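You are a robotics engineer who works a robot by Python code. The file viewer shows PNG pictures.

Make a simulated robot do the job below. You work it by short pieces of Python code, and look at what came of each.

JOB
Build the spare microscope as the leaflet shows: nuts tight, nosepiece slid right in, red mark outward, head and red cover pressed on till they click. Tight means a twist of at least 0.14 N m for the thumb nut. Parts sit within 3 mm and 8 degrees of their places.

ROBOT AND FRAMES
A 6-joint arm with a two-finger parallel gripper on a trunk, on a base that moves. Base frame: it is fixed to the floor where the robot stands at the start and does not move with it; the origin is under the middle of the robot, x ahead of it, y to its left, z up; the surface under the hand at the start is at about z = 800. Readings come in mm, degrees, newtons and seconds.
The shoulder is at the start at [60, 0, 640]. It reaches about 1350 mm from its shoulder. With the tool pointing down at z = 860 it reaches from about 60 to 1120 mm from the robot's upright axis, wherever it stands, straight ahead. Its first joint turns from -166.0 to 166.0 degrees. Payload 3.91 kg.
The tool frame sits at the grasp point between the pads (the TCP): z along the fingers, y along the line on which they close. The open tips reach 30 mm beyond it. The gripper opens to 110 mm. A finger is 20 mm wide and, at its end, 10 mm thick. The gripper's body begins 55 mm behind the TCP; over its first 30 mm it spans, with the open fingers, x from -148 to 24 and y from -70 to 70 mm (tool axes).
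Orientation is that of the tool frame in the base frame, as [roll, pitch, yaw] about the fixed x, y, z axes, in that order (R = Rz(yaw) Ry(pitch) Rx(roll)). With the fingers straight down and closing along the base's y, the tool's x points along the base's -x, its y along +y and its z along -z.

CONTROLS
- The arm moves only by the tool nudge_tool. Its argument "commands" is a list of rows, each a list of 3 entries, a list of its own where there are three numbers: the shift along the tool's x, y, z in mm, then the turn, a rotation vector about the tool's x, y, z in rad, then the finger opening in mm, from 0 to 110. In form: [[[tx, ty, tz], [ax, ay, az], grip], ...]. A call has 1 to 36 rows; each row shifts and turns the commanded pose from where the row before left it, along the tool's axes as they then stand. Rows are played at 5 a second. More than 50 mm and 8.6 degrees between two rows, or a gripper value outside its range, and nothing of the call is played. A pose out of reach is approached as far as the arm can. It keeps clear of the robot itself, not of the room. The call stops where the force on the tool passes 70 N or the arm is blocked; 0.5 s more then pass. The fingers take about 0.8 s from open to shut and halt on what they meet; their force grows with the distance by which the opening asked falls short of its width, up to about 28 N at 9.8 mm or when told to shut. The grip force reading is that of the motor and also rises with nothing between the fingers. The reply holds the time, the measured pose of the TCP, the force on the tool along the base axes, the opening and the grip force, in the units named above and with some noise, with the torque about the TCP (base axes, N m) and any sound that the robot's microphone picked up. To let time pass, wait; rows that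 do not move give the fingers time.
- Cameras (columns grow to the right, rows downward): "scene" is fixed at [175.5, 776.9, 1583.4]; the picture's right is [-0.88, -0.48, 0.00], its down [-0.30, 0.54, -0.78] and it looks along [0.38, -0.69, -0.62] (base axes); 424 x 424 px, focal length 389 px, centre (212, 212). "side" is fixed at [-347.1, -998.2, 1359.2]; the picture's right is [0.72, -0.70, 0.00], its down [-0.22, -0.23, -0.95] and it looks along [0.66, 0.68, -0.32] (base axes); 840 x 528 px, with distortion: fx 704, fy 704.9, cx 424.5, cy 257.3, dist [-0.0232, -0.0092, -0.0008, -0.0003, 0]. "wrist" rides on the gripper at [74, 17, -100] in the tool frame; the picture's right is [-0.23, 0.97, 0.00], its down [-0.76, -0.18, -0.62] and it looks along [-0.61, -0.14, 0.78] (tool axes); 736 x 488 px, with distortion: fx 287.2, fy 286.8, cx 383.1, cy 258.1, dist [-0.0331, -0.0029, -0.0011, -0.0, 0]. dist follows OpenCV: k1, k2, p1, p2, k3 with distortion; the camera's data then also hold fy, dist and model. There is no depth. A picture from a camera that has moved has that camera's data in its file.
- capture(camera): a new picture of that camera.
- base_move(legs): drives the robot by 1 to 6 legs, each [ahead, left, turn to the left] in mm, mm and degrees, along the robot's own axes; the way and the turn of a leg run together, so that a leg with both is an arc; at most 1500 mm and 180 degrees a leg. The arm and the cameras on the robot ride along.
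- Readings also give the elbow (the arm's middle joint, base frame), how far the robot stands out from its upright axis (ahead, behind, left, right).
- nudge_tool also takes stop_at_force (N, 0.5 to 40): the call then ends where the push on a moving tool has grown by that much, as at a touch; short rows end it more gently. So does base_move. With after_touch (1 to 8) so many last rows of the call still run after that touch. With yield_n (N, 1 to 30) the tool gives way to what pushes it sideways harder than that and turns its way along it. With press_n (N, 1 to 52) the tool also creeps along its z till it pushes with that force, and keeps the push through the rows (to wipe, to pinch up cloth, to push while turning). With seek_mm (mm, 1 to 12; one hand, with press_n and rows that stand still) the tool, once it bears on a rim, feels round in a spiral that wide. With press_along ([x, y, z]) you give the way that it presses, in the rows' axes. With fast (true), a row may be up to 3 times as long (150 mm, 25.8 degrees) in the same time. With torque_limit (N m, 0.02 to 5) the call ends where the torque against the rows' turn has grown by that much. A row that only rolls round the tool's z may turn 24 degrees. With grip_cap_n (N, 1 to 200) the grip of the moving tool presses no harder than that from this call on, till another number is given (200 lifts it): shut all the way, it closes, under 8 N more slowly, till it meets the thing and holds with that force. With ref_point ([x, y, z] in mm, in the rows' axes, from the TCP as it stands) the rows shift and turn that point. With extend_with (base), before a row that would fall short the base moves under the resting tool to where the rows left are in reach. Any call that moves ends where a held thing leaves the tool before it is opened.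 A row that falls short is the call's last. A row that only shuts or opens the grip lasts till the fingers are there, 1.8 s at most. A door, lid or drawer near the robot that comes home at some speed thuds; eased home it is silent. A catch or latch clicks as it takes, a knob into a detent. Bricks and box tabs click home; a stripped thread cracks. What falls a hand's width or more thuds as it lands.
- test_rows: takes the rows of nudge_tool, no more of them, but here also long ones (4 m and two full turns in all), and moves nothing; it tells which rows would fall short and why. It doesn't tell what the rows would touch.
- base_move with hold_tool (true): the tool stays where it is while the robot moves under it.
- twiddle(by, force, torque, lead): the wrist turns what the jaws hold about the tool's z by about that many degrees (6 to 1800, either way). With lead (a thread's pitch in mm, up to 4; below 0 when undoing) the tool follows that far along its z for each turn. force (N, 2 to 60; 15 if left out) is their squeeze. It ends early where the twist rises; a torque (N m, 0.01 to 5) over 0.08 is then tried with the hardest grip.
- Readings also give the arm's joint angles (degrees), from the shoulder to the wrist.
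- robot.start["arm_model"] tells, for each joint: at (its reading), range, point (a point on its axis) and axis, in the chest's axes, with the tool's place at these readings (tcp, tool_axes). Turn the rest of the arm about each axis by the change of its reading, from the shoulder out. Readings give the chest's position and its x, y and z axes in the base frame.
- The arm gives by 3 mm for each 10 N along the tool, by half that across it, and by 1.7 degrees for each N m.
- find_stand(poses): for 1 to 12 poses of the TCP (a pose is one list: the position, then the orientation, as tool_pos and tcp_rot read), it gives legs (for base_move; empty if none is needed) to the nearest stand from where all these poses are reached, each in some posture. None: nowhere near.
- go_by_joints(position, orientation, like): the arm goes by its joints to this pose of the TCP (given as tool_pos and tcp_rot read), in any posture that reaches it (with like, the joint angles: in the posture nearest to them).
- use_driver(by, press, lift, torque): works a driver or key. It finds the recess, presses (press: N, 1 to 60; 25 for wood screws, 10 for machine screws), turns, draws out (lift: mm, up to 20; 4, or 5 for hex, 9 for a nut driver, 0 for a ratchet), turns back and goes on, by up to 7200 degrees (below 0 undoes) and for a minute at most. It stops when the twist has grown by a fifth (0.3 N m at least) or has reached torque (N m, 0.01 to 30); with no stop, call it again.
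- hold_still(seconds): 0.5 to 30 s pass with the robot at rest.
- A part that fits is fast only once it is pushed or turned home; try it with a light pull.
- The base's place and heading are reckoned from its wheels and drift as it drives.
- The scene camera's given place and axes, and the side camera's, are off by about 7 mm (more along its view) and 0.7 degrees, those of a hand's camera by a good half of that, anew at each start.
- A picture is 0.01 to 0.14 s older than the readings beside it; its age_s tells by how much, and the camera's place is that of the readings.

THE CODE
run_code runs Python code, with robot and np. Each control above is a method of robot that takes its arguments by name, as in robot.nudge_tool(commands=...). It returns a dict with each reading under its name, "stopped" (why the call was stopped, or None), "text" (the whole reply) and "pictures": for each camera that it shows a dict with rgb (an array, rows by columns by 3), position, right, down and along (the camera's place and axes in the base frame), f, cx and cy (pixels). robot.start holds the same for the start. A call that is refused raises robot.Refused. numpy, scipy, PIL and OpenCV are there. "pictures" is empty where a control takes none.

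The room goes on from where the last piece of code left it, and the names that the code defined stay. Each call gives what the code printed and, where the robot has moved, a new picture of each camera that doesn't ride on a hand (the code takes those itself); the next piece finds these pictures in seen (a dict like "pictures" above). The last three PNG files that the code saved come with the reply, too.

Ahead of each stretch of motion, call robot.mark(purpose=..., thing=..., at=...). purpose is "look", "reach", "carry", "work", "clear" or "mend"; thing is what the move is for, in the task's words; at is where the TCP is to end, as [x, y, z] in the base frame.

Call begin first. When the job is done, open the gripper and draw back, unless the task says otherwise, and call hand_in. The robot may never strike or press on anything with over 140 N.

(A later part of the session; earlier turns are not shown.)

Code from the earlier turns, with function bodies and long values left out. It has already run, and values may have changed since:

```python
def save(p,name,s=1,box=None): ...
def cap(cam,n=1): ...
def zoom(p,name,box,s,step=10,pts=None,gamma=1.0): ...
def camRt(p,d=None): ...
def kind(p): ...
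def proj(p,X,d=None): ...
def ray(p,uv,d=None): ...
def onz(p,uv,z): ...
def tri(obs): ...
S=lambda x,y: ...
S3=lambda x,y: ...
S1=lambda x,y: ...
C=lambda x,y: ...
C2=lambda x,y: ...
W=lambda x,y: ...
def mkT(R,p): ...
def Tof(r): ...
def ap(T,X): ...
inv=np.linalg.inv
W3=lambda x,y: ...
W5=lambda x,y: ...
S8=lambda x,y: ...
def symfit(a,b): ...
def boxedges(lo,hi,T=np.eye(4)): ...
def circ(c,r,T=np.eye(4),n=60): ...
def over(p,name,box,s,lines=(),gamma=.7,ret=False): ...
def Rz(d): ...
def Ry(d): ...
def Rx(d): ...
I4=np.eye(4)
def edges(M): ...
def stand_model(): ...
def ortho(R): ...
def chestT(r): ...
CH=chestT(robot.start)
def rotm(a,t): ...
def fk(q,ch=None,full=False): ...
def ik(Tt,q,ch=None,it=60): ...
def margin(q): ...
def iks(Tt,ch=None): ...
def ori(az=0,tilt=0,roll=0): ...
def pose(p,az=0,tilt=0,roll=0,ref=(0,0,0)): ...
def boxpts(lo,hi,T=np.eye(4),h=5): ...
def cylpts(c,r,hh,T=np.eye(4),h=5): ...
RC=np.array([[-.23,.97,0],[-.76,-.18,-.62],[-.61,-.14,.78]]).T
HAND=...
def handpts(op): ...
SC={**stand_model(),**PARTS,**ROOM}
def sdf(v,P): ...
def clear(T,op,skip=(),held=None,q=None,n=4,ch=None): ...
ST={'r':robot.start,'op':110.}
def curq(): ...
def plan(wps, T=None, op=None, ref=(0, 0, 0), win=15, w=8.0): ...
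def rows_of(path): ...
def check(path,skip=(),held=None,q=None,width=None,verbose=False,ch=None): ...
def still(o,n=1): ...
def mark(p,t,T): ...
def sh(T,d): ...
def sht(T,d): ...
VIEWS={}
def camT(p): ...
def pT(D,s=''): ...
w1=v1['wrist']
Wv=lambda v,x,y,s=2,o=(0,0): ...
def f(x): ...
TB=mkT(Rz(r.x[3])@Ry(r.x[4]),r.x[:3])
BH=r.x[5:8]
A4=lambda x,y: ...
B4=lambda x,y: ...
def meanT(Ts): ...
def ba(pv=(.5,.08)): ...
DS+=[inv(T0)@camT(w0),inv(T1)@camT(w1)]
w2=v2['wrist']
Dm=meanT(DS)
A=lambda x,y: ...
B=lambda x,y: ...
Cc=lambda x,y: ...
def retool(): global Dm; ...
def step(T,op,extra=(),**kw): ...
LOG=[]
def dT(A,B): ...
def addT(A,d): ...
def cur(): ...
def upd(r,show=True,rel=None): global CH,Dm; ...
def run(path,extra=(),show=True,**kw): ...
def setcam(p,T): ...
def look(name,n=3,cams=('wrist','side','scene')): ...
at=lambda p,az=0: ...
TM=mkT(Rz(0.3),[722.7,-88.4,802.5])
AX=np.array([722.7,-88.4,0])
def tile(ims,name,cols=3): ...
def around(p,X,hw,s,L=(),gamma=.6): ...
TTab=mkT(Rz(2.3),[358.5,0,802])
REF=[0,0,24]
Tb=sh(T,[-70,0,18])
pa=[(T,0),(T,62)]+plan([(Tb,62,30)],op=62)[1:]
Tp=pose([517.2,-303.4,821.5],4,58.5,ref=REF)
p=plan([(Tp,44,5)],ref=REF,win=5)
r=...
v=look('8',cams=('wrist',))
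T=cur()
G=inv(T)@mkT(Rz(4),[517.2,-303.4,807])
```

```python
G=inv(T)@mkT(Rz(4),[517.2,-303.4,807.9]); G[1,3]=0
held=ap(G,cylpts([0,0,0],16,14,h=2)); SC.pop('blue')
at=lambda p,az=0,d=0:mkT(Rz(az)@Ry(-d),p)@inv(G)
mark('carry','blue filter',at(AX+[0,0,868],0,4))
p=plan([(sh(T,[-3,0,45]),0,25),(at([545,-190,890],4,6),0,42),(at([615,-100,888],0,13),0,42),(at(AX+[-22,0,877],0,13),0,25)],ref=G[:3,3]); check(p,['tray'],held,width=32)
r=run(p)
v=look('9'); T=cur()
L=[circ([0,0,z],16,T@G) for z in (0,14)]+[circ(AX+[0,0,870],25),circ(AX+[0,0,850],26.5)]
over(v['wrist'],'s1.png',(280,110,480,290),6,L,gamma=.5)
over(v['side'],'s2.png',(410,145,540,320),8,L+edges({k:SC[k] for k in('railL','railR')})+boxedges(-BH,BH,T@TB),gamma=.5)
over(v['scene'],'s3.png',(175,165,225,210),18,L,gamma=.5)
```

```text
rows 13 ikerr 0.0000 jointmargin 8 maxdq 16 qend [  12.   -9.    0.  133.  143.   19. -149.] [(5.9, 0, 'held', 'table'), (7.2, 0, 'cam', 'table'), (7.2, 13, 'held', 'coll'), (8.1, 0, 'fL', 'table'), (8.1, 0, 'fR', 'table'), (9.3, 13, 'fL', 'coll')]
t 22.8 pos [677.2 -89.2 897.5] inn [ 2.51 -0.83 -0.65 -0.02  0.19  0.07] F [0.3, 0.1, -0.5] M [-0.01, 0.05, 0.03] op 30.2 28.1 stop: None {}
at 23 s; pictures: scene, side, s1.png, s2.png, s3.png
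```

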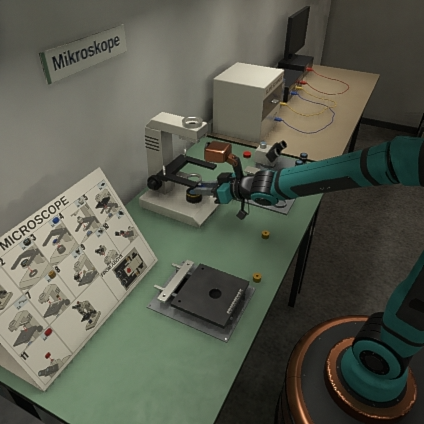

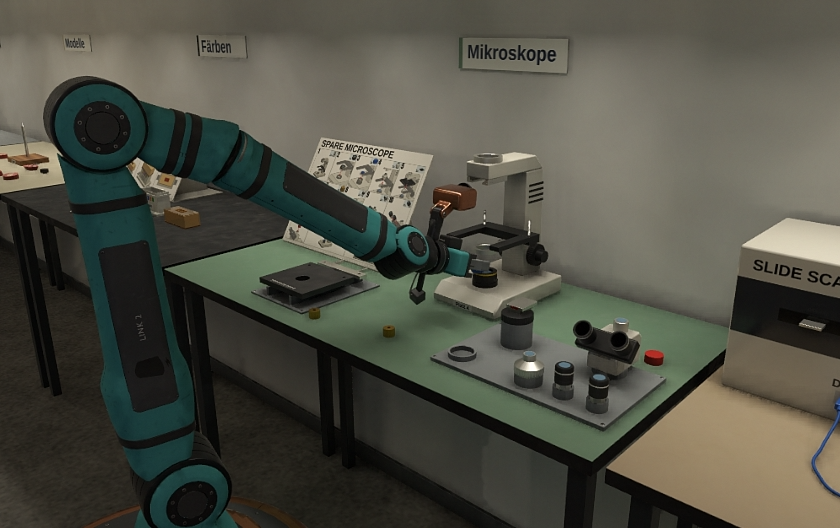

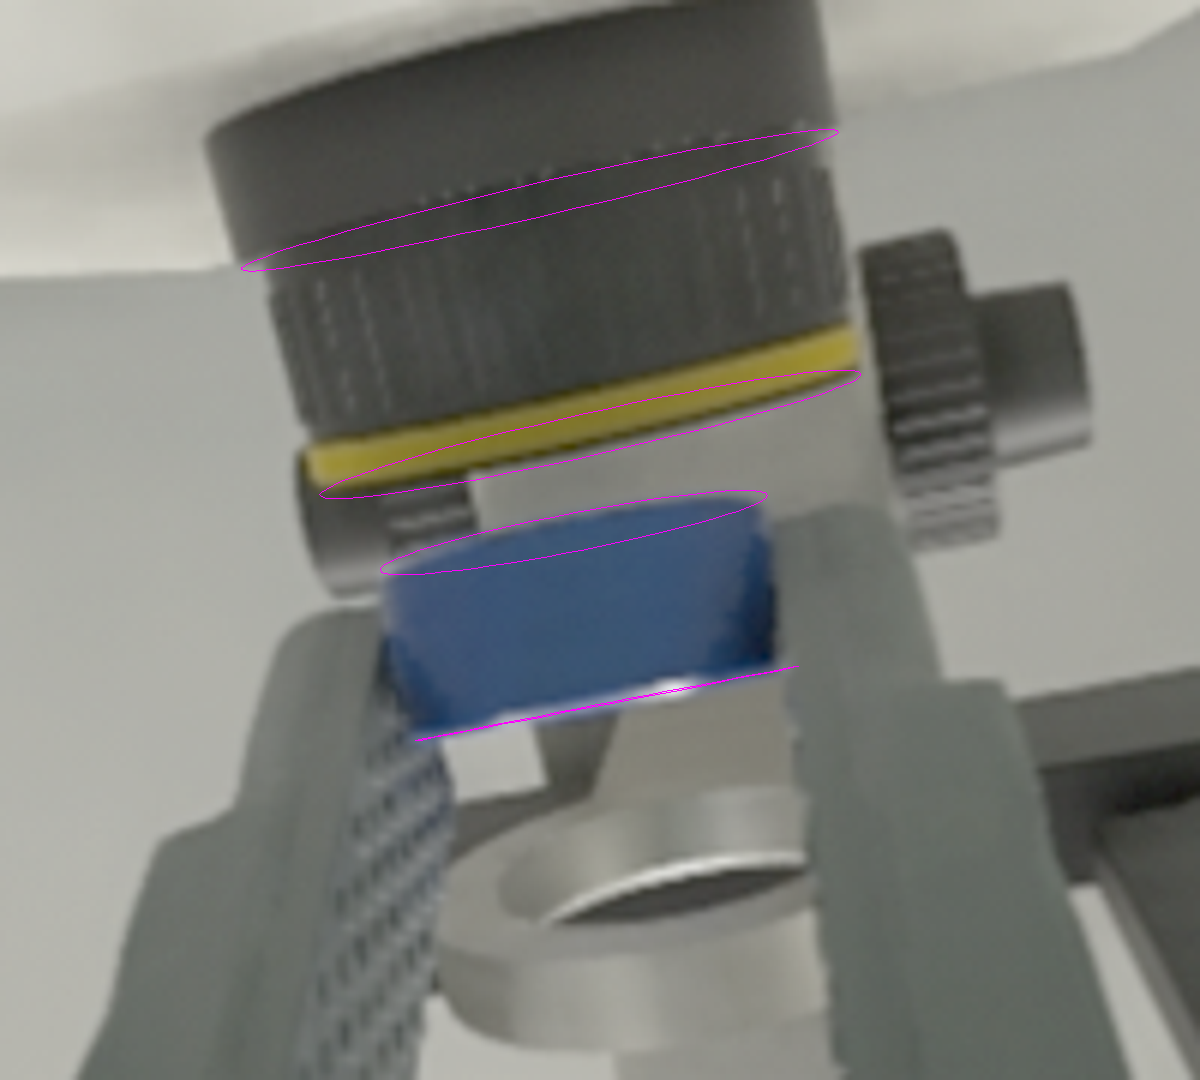

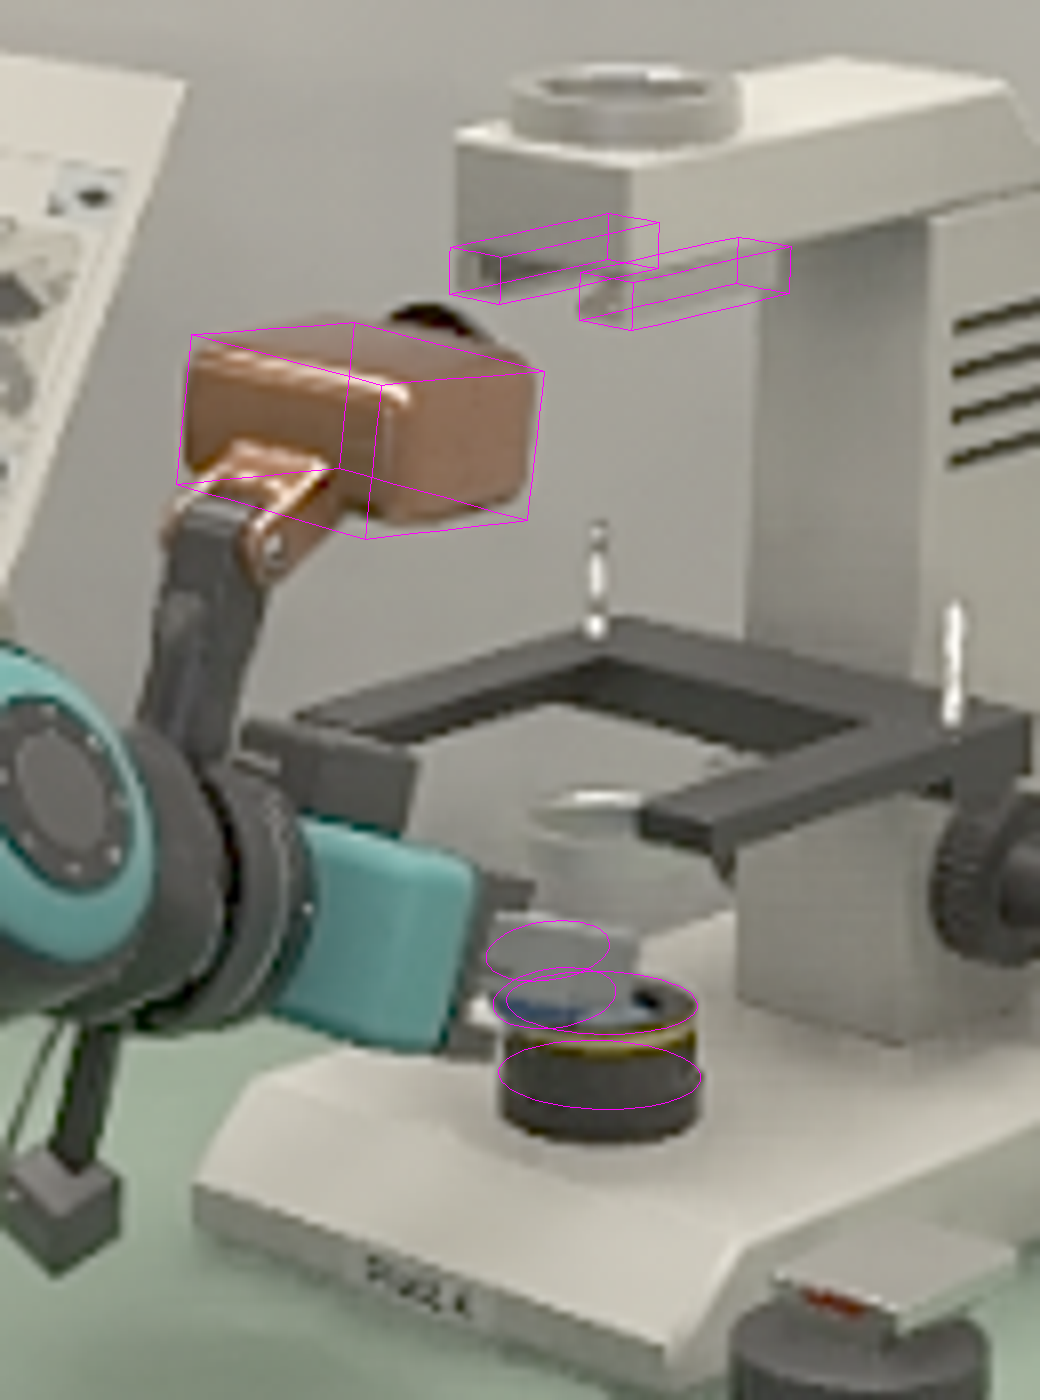

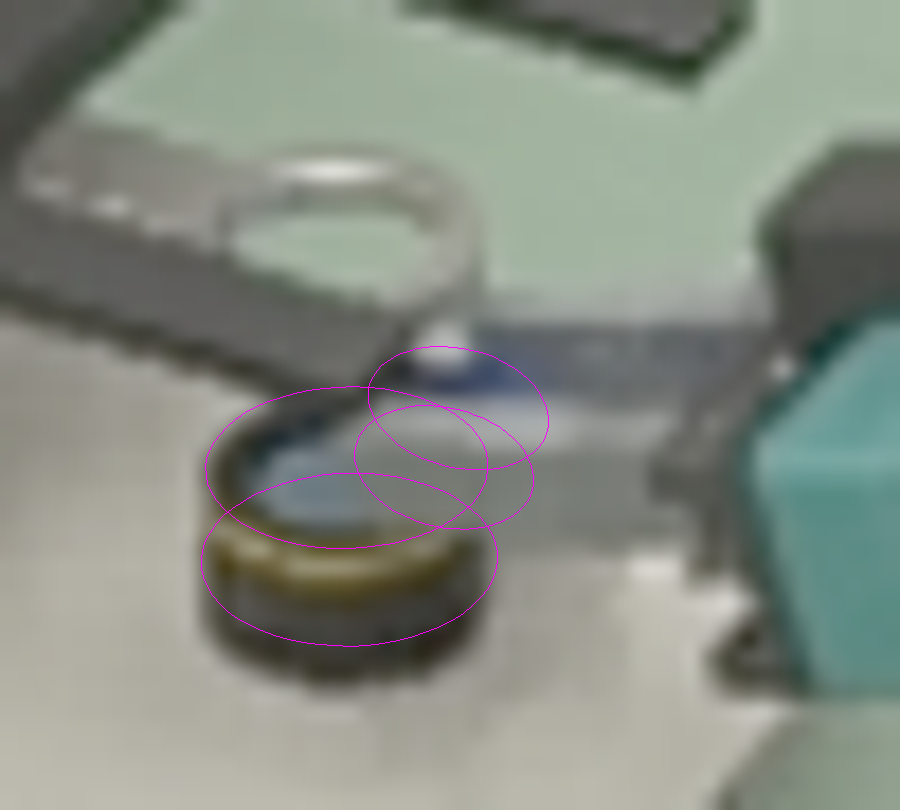

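```python
CH0=mkT(np.eye(3),[60,0,640])
Tc=None
for rel,Tr,Cm,q,st in LOG:
    F=fk(q,CH0); Z=Cm@inv(Dm)
    s=''
    if Tc is not None and rel is not None and not st: s=dT(Tc@rel,F)
    print('read-fk',dT(F,Tr),'cam-fk',dT(F,Z),'fk-cmd',s); Tc=F
pT(Dm)
```

```text
read-fk [ 4.65 -0.36 -3.28 -0.02  0.34  0.12] cam-fk [ 4.14 -0.21 -4.12  0.1   0.37  0.05] fk-cmd 
read-fk [ 4.71 -1.14 -3.73  0.1   0.18  0.14] cam-fk [ 4.73 -0.11 -3.35  0.11  0.27 -0.  ] fk-cmd [-0.54 -1.73 -2.15 -0.13  0.25  0.22]
read-fk [ 4.25 -0.37 -3.7   0.12  0.14  0.01] cam-fk [ 3.91 -1.08 -4.16  0.09  0.1   0.03] fk-cmd 
read-fk [ 2.9  -0.69 -5.14  0.05  0.24 -0.03] cam-fk [ 2.92 -0.49 -3.9   0.01  0.34  0.04] fk-cmd [ 1.19 -0.05  0.99  0.07 -0.09 -0.05]
read-fk [ 3.35 -1.22 -3.93  0.14  0.29  0.09] cam-fk [ 3.52 -0.63 -3.85  0.19  0.3   0.03] fk-cmd [-0.61 -0.41 -0.29 -0.04 -0.03  0.04]
read-fk [ 3.69 -1.53 -1.69  0.03  0.17  0.05] cam-fk [ 3.17 -1.37 -2.75  0.01  0.25  0.05] fk-cmd [ 0.25 -0.48 -1.21  0.1   0.12 -0.  ]
read-fk [ 3.41 -1.32 -1.8  -0.01  0.2   0.04] cam-fk [ 2.9  -1.27 -2.88  0.03  0.24  0.03] fk-cmd [-0.13  0.09 -0.2   0.03  0.07  0.01]
read-fk [ 4.23 -0.5  -3.78  0.07  0.36 -0.  ] cam-fk [ 4.16 -1.36 -4.68  0.11  0.22  0.14] fk-cmd [ 1.59 -0.7   0.71 -0.11  0.04  0.04]
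 [ 72.42  18.26 -99.75] [-38.55  -0.05 103.17]
at 23 s; pictures: none, as the robot has not moved
```

```python
def upd(r,show=True,rel=None):
    global CH,Dm
    ST['r']=r
    if 'chest axes' in r: CH=chestT(r)
    p=robot.capture(camera='wrist')['pictures']['wrist']; ST['w']=p
    DS.append(inv(Tof(r))@camT(p)); Dm=meanT(DS[1:])
    Z=meanT([Tof(r),camT(p)@inv(Dm)]); LOG.append((rel,Tof(r),camT(p),curq(),r['stopped']))
    inn=None
    if rel is None or r['stopped']: ST['T']=Z; ST['P']=.35
    else:
        Tp_=ST['T']@rel; inn=dT(Tp_,Z); P=ST['P']+.02+min(.6,np.linalg.norm(rel[:3,3])/150)
        if np.linalg.norm(inn[:3])>3: P+=4
        K=P/(P+.35); ST['T']=addT(Tp_,K*inn); ST['P']=(1-K)*P
    if show: print('t',r['t'],'pos',cur()[:3,3].round(1),'inn',inn,'F',r['ft_force'],'M',r['moment'],'op',r['opening'],r['gripper_force'],'stop:',r['stopped'],{k:v for k,v in r.items() if k not in robot.start and not k.startswith('joints allow') and not k.startswith('stopped')})
    return r
A2=AX+[-.2,-.3,0]
p=plan([(at(A2+[-8,0,875.6],0,13),0,5),(at(A2+[0,0,875.2],0,12),0,4)],ref=G[:3,3],win=5); check(p,[],held,width=32)
r=run(p,stop_at_force=3)
v=look('10'); T=cur()
L=[circ([0,0,z],16,T@G) for z in (0,14)]+[circ(AX+[0,0,870],25),circ(AX+[0,0,850],26.5)]
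over(v['wrist'],'s1.png',(280,110,480,290),6,L,gamma=.5); pT(T@G)
```

```text
rows 5 ikerr 0.0001 jointmargin 14 maxdq 1 qend [  11.   -7.    0.  131.  143.   18. -148.] [(1.7, 4, 'held', 'coll'), (4.3, 5, 'box', 'railL'), (5.5, 5, 'fL', 'cring'), (5.6, 5, 'fR', 'cring'), (7.1, 5, 'fL', 'coll'), (7.1, 5, 'fR', 'coll')]
t 24.2 pos [696.3 -88.3 897.2] inn [-1.18  0.63  0.73 -0.3  -0.32 -0.04] F [-0.7, -0.2, -0.7] M [0.04, 0.0, 0.0] op 30.2 28.2 stop: None {}
 [721.89 -88.41 875.7 ] [ -0.18 -12.18   0.01]
at 24 s; pictures: scene, side, s1.png
```

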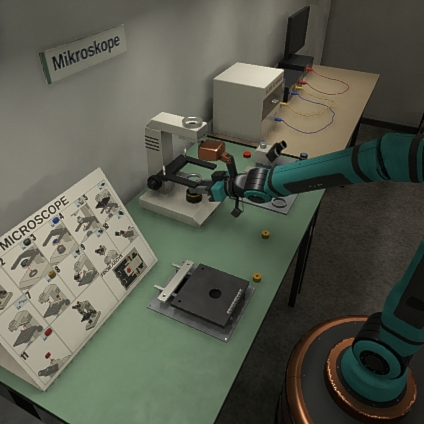

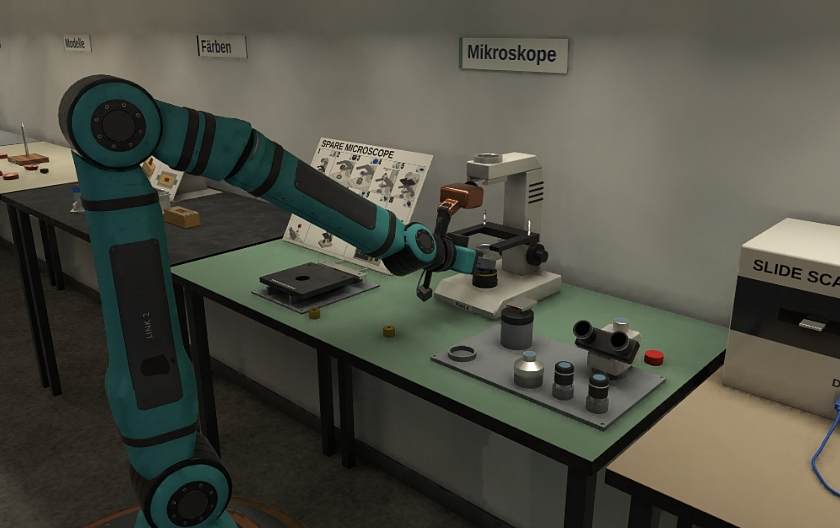

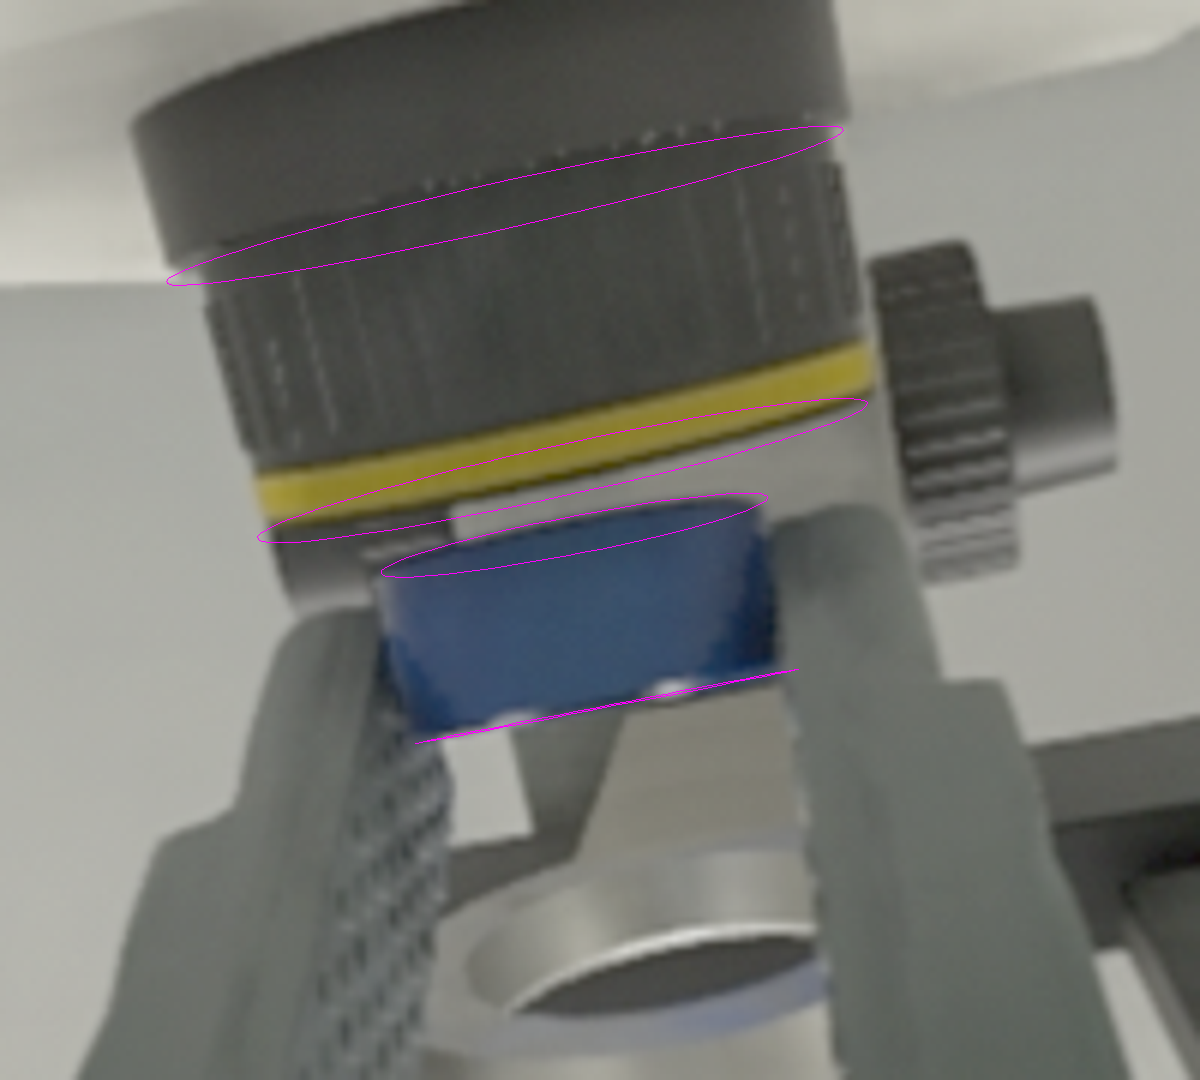

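```python
A2=np.array([721.9,-88.2,-.8])
p=plan([(at(A2+[0,0,871.5],0,8),0,2,2),(at(A2+[0,0,868.2],0,4),0,2,2),(at(A2+[0,0,866.5],0,3),0,2,2)],ref=G[:3,3],win=3); check(p,[],held,width=32)
r=run(p,stop_at_force=3)
v=look('11'); T=cur()
L=[circ([0,0,z],16,T@G) for z in (0,14)]+[circ(AX+[0,0,870],25),circ(AX+[0,0,850],26.5)]
over(v['wrist'],'s1.png',(280,110,480,290),6,L,gamma=.5); pT(T@G); print(r['text'])
```

```text
rows 6 ikerr 0.0001 jointmargin 16 maxdq 11 qend [  11.   -7.    0.  128.  104.   10. -110.] [(-5.3, 6, 'held', 'coll'), (-2.4, 6, 'fL', 'coll'), (-2.4, 6, 'fR', 'coll'), (3.9, 0, 'box', 'railL'), (5.3, 0, 'fR', 'cring'), (5.4, 0, 'fL', 'cring')]
t 25.9 pos [699.  -88.1 893.7] inn None F [0.7, 0.2, 0.7] M [-0.02, 0.01, 0.01] op 30.2 28.2 stop: stopped in row 6: the force on the tool changed by as much as was asked; the commanded pose now lies on the row's line, as far along as the tool got {}
 [722.32 -87.96 869.85] [ 0.22 -6.63  0.03]
t: 25.9
tool_pos: [698.2, -88.1, 893.3]
tcp_rot: [179.5, 65.1, 179.5]
ft_force: [0.7, 0.2, 0.7]
moment: [-0.02, 0.01, 0.01]
opening: 30.2
gripper_force: 28.2
joint angles: [11.1, -7.3, 0.0, 129.4, 123.7, 12.2, -128.8]
elbow: [30.6, 6.2, 1234.4]
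joints allow a turn about the tool's z of: [300.0, -40.0]
robot x, y, heading: [-0.8, 0.2, 0.2]
stands out: [730.0, 305.0, 305.0, 305.0]
chest position: [61.9, -1.0, 639.9]
chest axes: [[1.0, 0.0, -0.0023], [0.0, 1.0, 0.0003], [0.0023, -0.0003, 1.0]]
stopped in row 6: the force on the tool changed by as much as was asked; the commanded pose now lies on the row's line, as far along as the tool got
at 26 s; pictures: scene, side, s1.png
```

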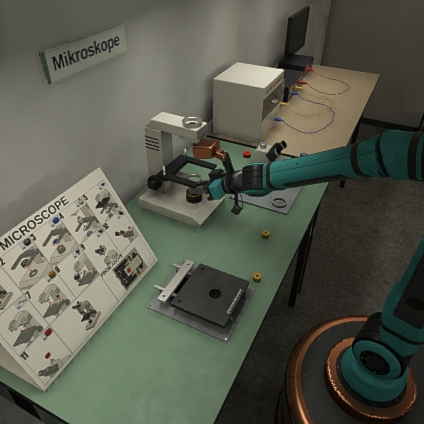

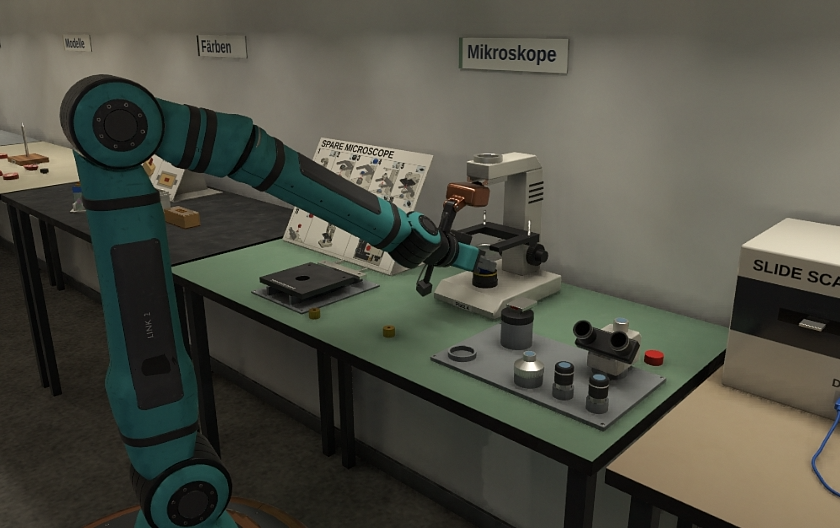

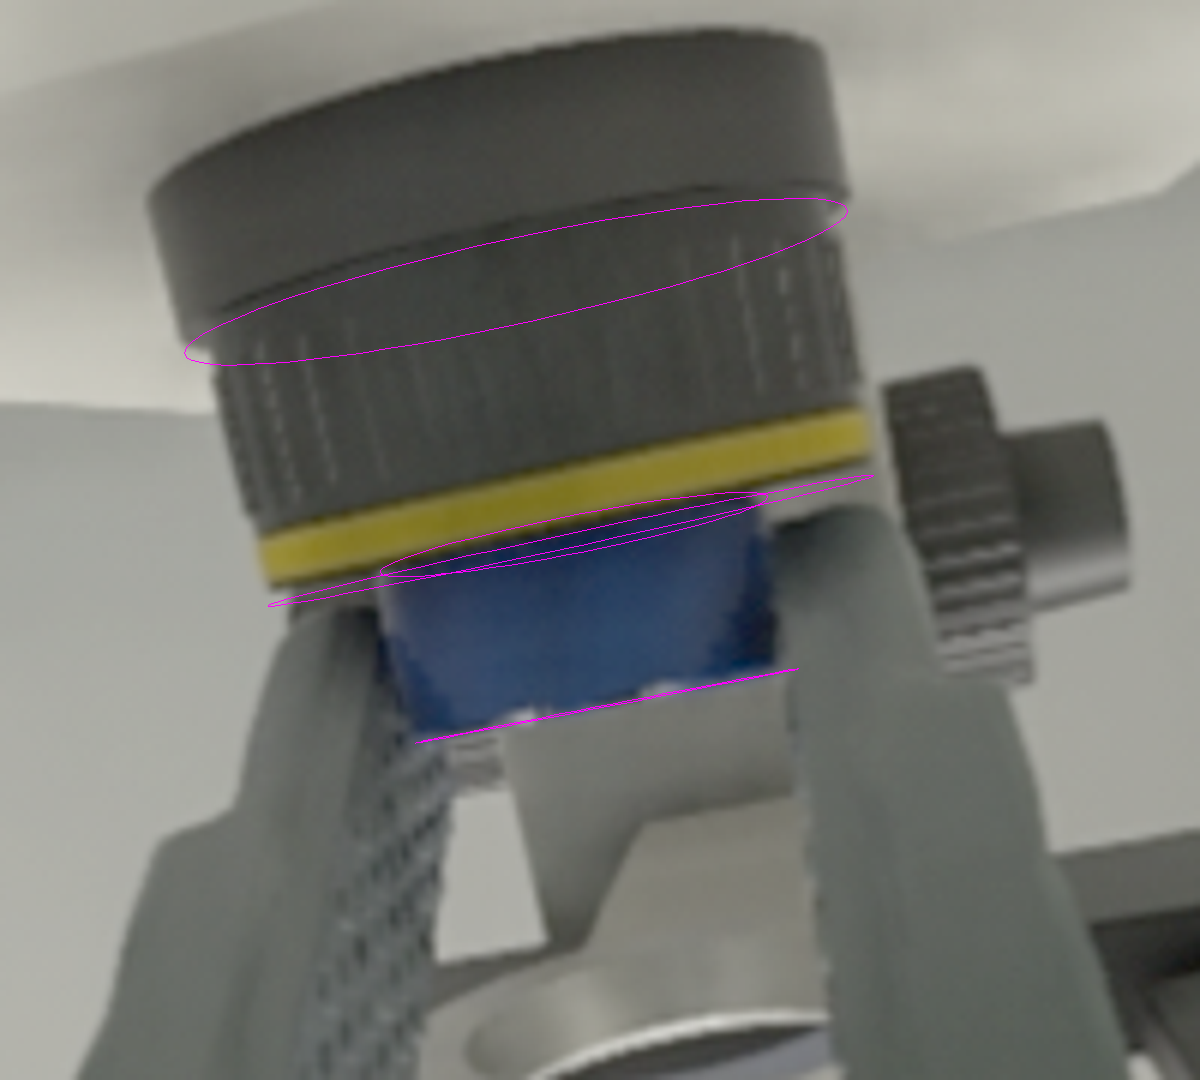

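```python
A2=np.array([723.5,-88.1,0])
p=plan([(at(A2+[0,0,869.8],0,6.2),0,1.2,2),(at(A2+[0,0,865.2],0,4),0,1.2,2)],ref=G[:3,3],win=1)
r=run(p,stop_at_force=4)
v=look('12'); T=cur()
L=[circ([0,0,z],16,T@G) for z in (0,14)]+[circ(AX+[0,0,870],25),circ(AX+[0,0,850],26.5)]
over(v['wrist'],'s1.png',(280,110,480,290),6,L,gamma=.5); pT(T@G)
```

```text
t 27.8 pos [701.  -87.6 893.4] inn None F [1.1, 0.7, 0.8] M [-0.02, -0.03, 0.03] op 30.2 28.4 stop: stopped in row 5: the force on the tool changed by as much as was asked; the commanded pose now lies on the row's line, as far along as the tool got {}
 [723.48 -87.49 868.77] [ 0.16 -4.54  0.17]
at 28 s; pictures: scene, side, s1.png
```

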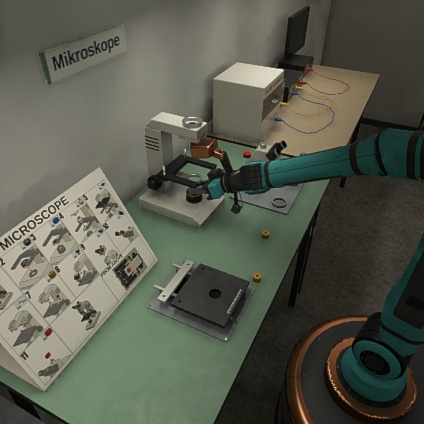

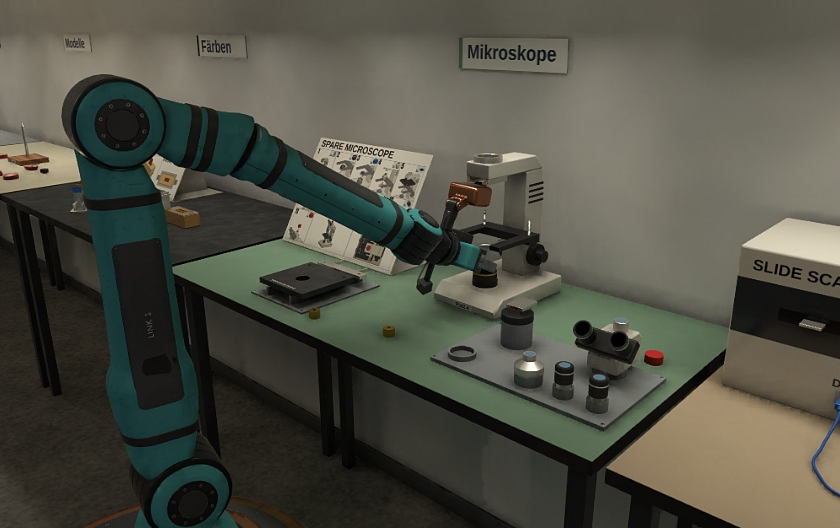

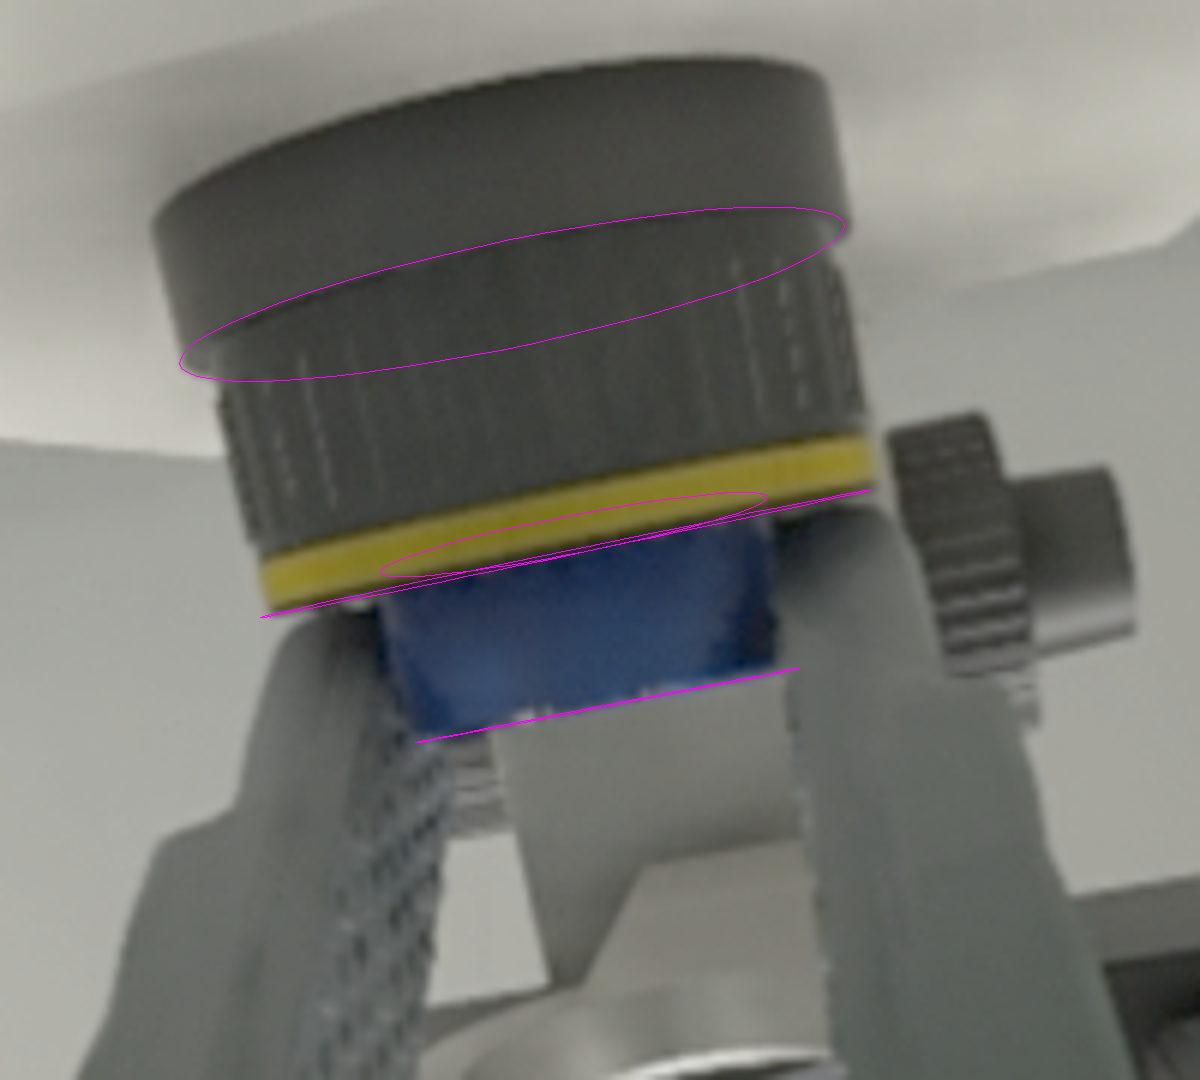

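```python
T=cur(); mark('clear','blue filter',at(AX+[-75,0,880],0,12))
r=run([],still(44,1))
v=look('13'); 
over(v['wrist'],'s1.png',(280,110,480,290),6,L,gamma=.5)
```

```text
t 28.3 pos [700.7 -87.7 893.1] inn [-0.69 -0.04 -0.62  0.   -0.02  0.06] F [0.1, 0.2, 1.3] M [-0.07, -0.03, 0.04] op 44.4 0.0 stop: None {'mean force': [0.88, 0.24, 1.52]}
at 28 s; pictures: scene, side, s1.png
```

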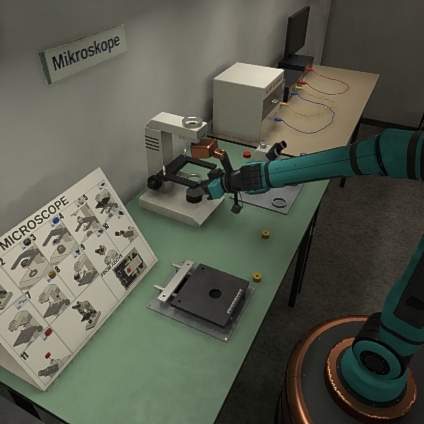

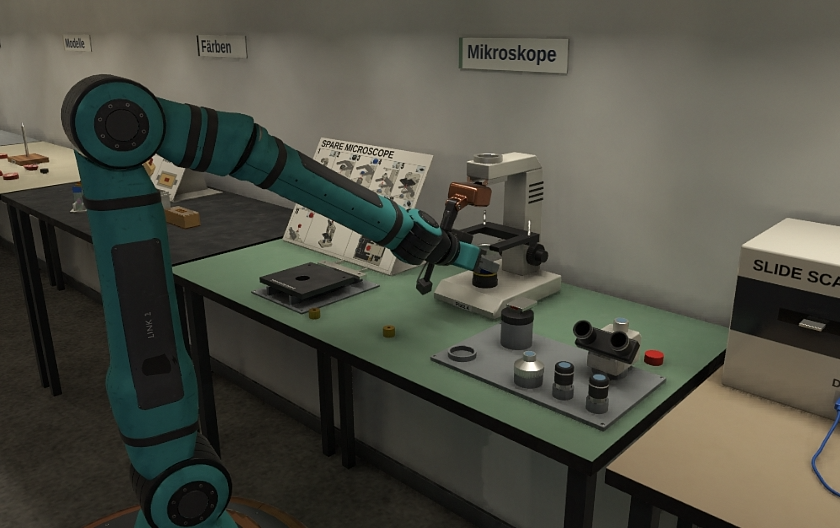

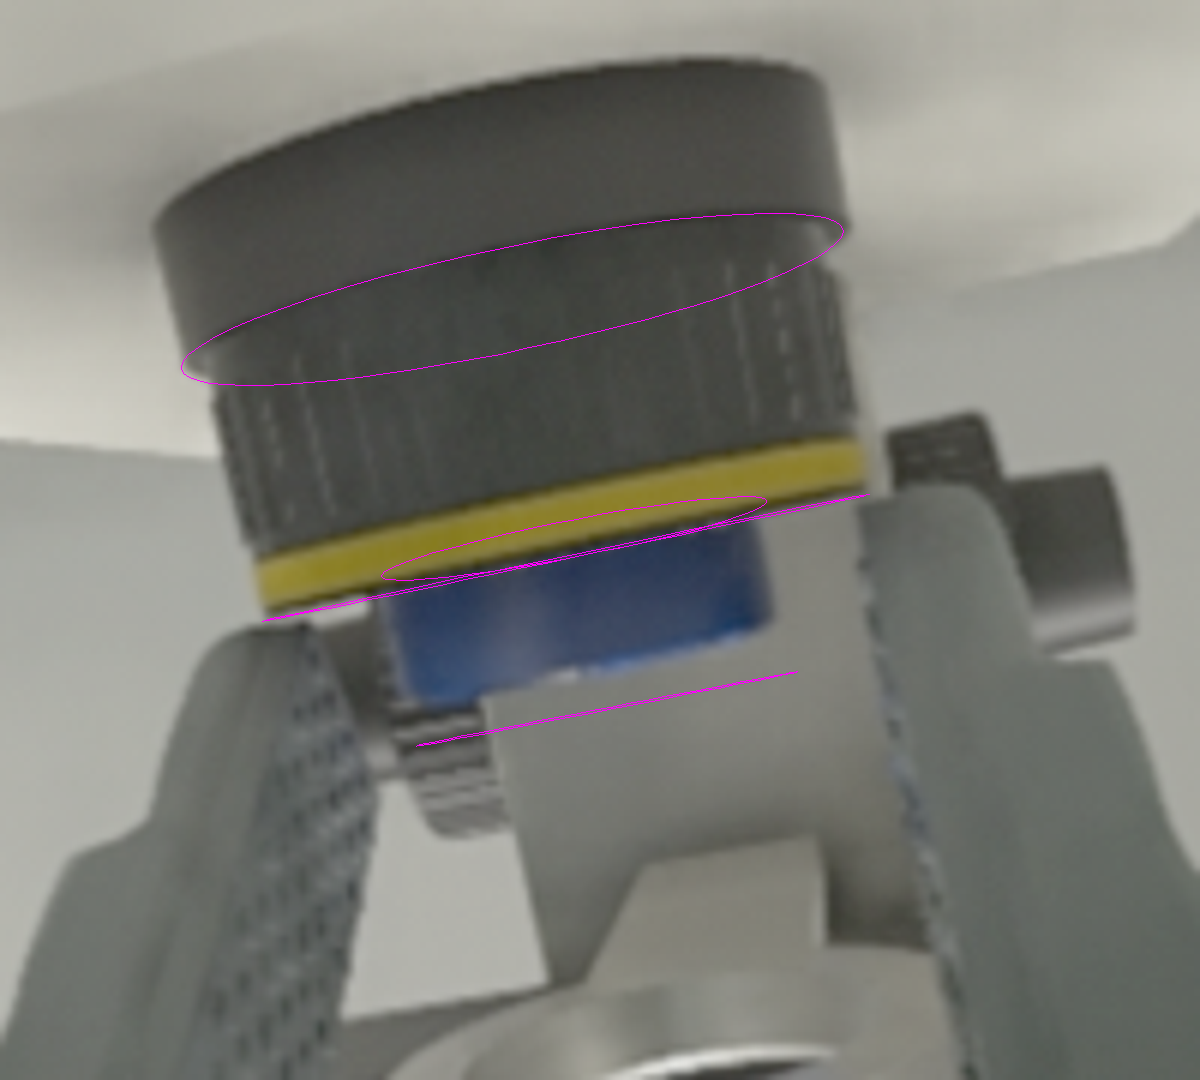

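```python
SC['blue']=('c',[0,0,62.5],16,14,TM)
CX=np.array([493.8,-381.4,0])
L=[circ(CX+[0,0,z],r_) for z,r_ in ((807.5,24),(825.5,24),(837.5,24),(849.5,10),(857.5,10))]
over(w2,'s1.png',(0,100,250,300),4,L); over(w1,'s2.png',(0,0,250,150),4,L)
v=VIEWS['10']; over(v['wrist'],'s3.png',(320,220,470,340),6,[circ(AX+[0,0,z],r_) for z,r_ in ((911,26),(911,19),(923,26))])
REF=[0,0,21]
for th in (76,80):
  Tp=pose(CX+[0,0,833],2.5,th,ref=REF)
  print(th,iks(Tp)[0].round(0),clear(Tp,62,['cond','cond2'],n=5))
  for az in (0,5):
    for z in (931,953):
      T=pose(AX+[0,0,z],az,th,ref=REF); print('   ',az,z,iks(T)[0].round(0),clear(T,58,n=4))
```

```text
76 [  61.   -3.    0.  137.   98.   61. -133.] [(6.5, 'fL', 'condH'), (7.3, 'fR', 'eye1H'), (7.7, 'fR', 'condH'), (8.2, 'cam', 'table'), (8.8, 'fR', 'eye1')]
    0 931 [  11.   -8.    0.  130.  147.   20. -152.] [(3.0, 'fL', 'cring'), (3.0, 'fR', 'cring'), (4.8, 'fL', 'forkL'), (5.1, 'fR', 'forkR')]
    0 953 [  11.   -9.    0.  128.  143.   18. -147.] [(6.2, 'fL', 'forkL'), (6.4, 'fR', 'forkR'), (6.9, 'box', 'arm'), (7.9, 'box', 'railL')]
    5 931 [  14.   -8.    0.  129.  132.   25. -139.] [(1.3, 'fR', 'forkR'), (3.0, 'fL', 'cring'), (3.0, 'fR', 'cring'), (6.1, 'box', 'arm')]
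    5 953 [  14.   -9.    0.  128.  127.   23. -134.] [(5.1, 'fR', 'forkR'), (6.1, 'box', 'arm'), (7.6, 'fL', 'forkL'), (9.3, 'box', 'railL')]
80 [  62.   -1.    0.  138.  102.   65. -136.] [(4.4, 'cam', 'table'), (6.5, 'fL', 'condH'), (7.3, 'fR', 'eye1H'), (7.7, 'fR', 'condH'), (8.8, 'fR', 'eye1')]
    0 931 [  11.   -8.    0.  131.  154.   26. -158.] [(3.0, 'fL', 'cring'), (3.0, 'fR', 'cring'), (4.8, 'fL', 'forkL'), (5.1, 'fR', 'forkR')]
    0 953 [  11.   -9.    0.  130.  151.   23. -155.] [(5.4, 'fL', 'forkL'), (5.6, 'fR', 'forkR'), (15.8, 'box', 'arm'), (15.8, 'box', 'railL')]
    5 931 [  14.   -7.    0.  131.  140.   29. -147.] [(1.3, 'fR', 'forkR'), (3.0, 'fL', 'cring'), (3.0, 'fR', 'cring'), (6.7, 'fL', 'forkL')]
    5 953 [  14.   -8.    0.  129.  136.   27. -143.] [(4.0, 'fR', 'forkR'), (7.3, 'fL', 'forkL'), (15.5, 'box', 'arm'), (16.2, 'box', 'railR')]
at 28 s; pictures: s1.png, s2.png, s3.png
```

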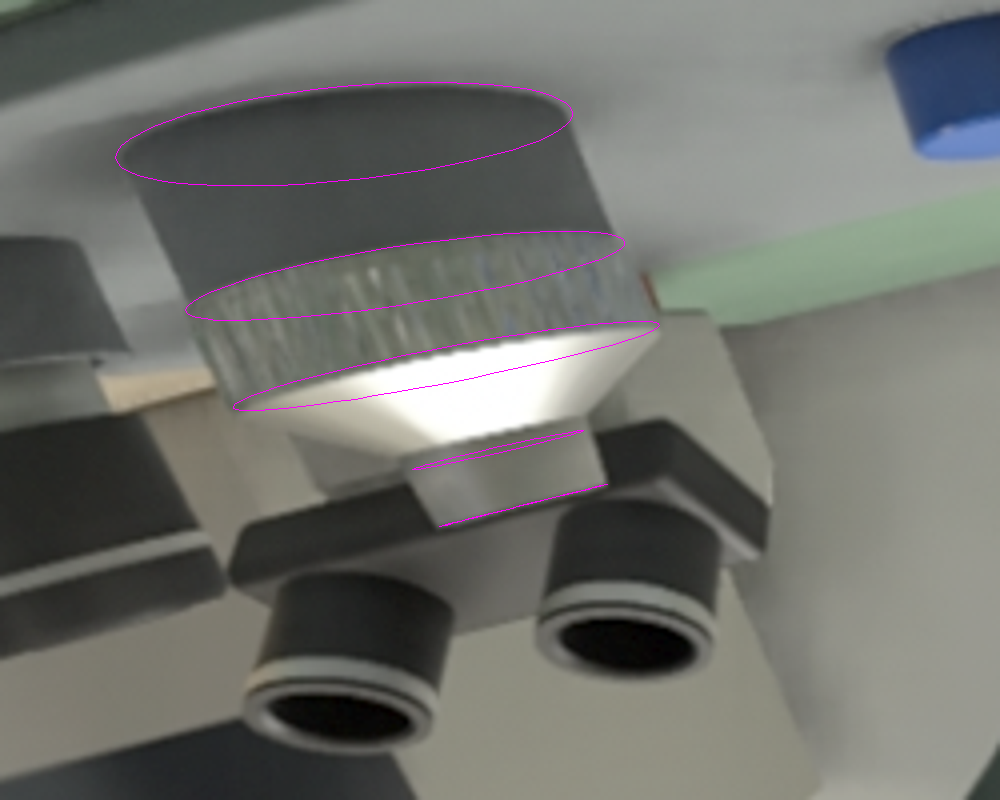

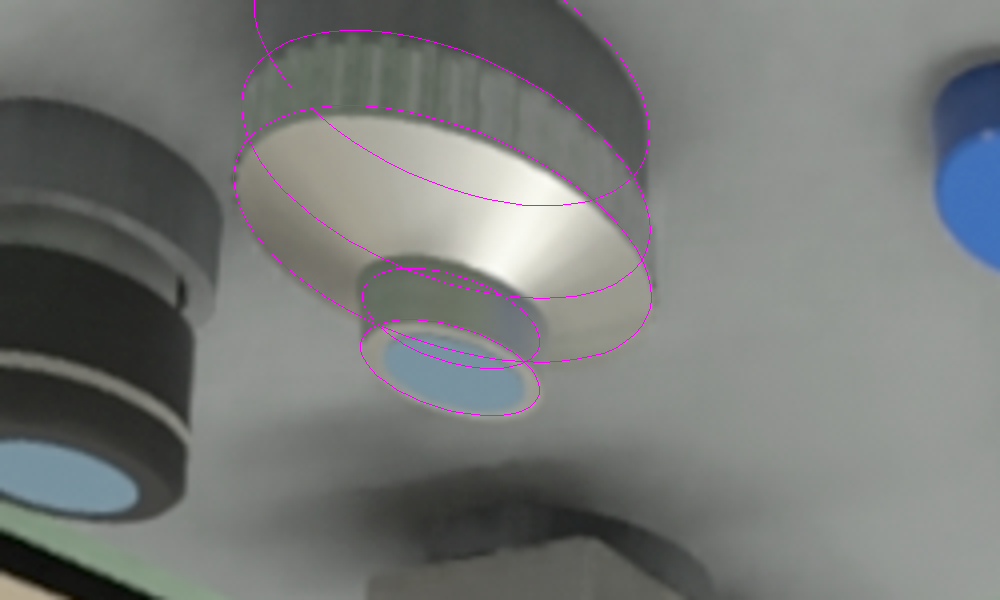

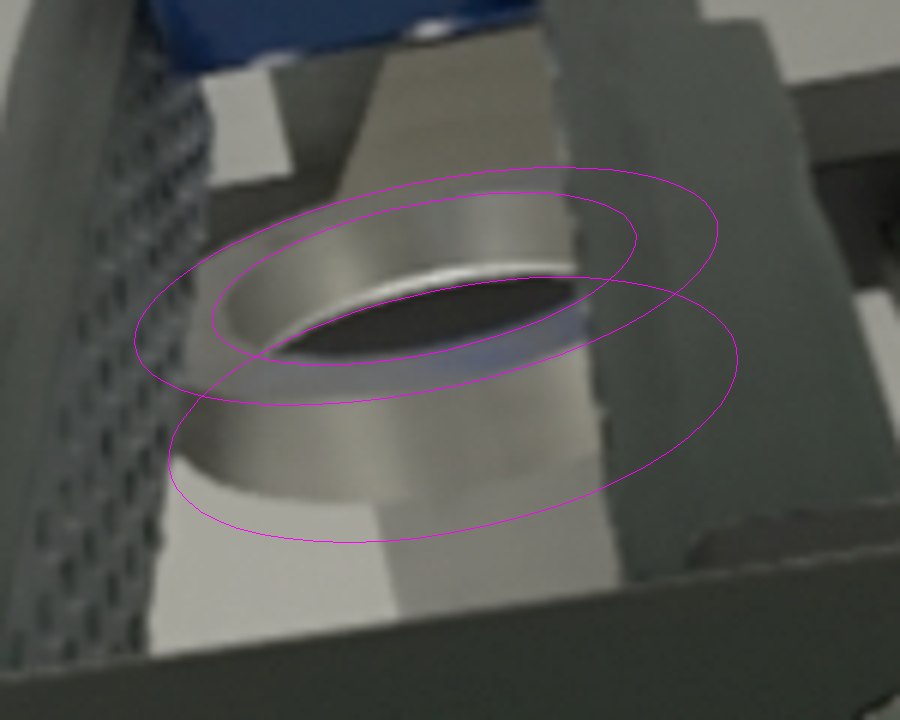

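```python
SC['cring']=('c',[0,0,108.5],25,10,TM)
SC['condH']=('c',[493.8,-381.4,807],23.5,18.5,I4);SC['cond']=('c',[493.8,-381.4,825.5],24,12.5,I4);SC['cond2']=('c',[493.8,-381.4,838],14,20,I4)
T=cur()
Tp=pose(CX+[0,0,837],2.5,78,ref=REF)
pa=plan([(at(AX+[-6,0,873],0,9),46,8,4),(at(AX+[-75,0,880],0,12),50,30)],ref=G[:3,3],win=10); q=check(pa)
r=run(pa)
mark('reach','condenser',Tp)
p=plan([(pose([570,-160,915],0,72,ref=REF),62,42),(pose([470,-340,895],2.5,78,ref=REF),62,42),(sh(Tp,[-28,-1,28]),62,30)],ref=REF); check(p)
r=run(p)
v=look('14'); T=cur()
over(v['wrist'],'s1.png',(240,80,500,300),5,L)
over(v['side'],'s2.png',(455,245,515,300),12,[])
```

```text
rows 5 ikerr 0.0000 jointmargin 10 maxdq 11 qend [  13.  -15.    0.  137.  134.   18. -140.] [(0.3, 0, 'fR', 'coll'), (0.5, 0, 'fL', 'coll'), (3.6, 0, 'box', 'railL'), (4.9, 0, 'box', 'railR'), (5.1, 0, 'fR', 'blue'), (6.9, 0, 'fL', 'blue')]
t 29.9 pos [620.1 -88.2 899.6] inn [-2.26  0.18 -2.05 -0.12 -0.23 -0.19] F [0.0, 0.3, 0.0] M [0.01, -0.02, -0.04] op 50.4 0.0 stop: None {}
rows 11 ikerr 0.0001 jointmargin 7 maxdq 11 qend [  65.   -5.    0.  136.   96.   65. -130.] [(16.0, 11, 'fR', 'eye1'), (16.2, 9, 'fR', 'cond2'), (20.4, 11, 'fR', 'cond'), (20.6, 11, 'fL', 'cond'), (23.1, 11, 'fL', 'cond2'), (26.4, 0, 'cam', 'nut1')]
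t 32.6 pos [ 446.8 -382.3  870.3] inn [ 2.04  1.42  1.28  0.07  0.18 -0.24] F [0.0, 0.5, -0.1] M [0.0, -0.02, -0.03] op 60.9 0.0 stop: None {}
at 33 s; pictures: scene, side, s1.png, s2.png
```

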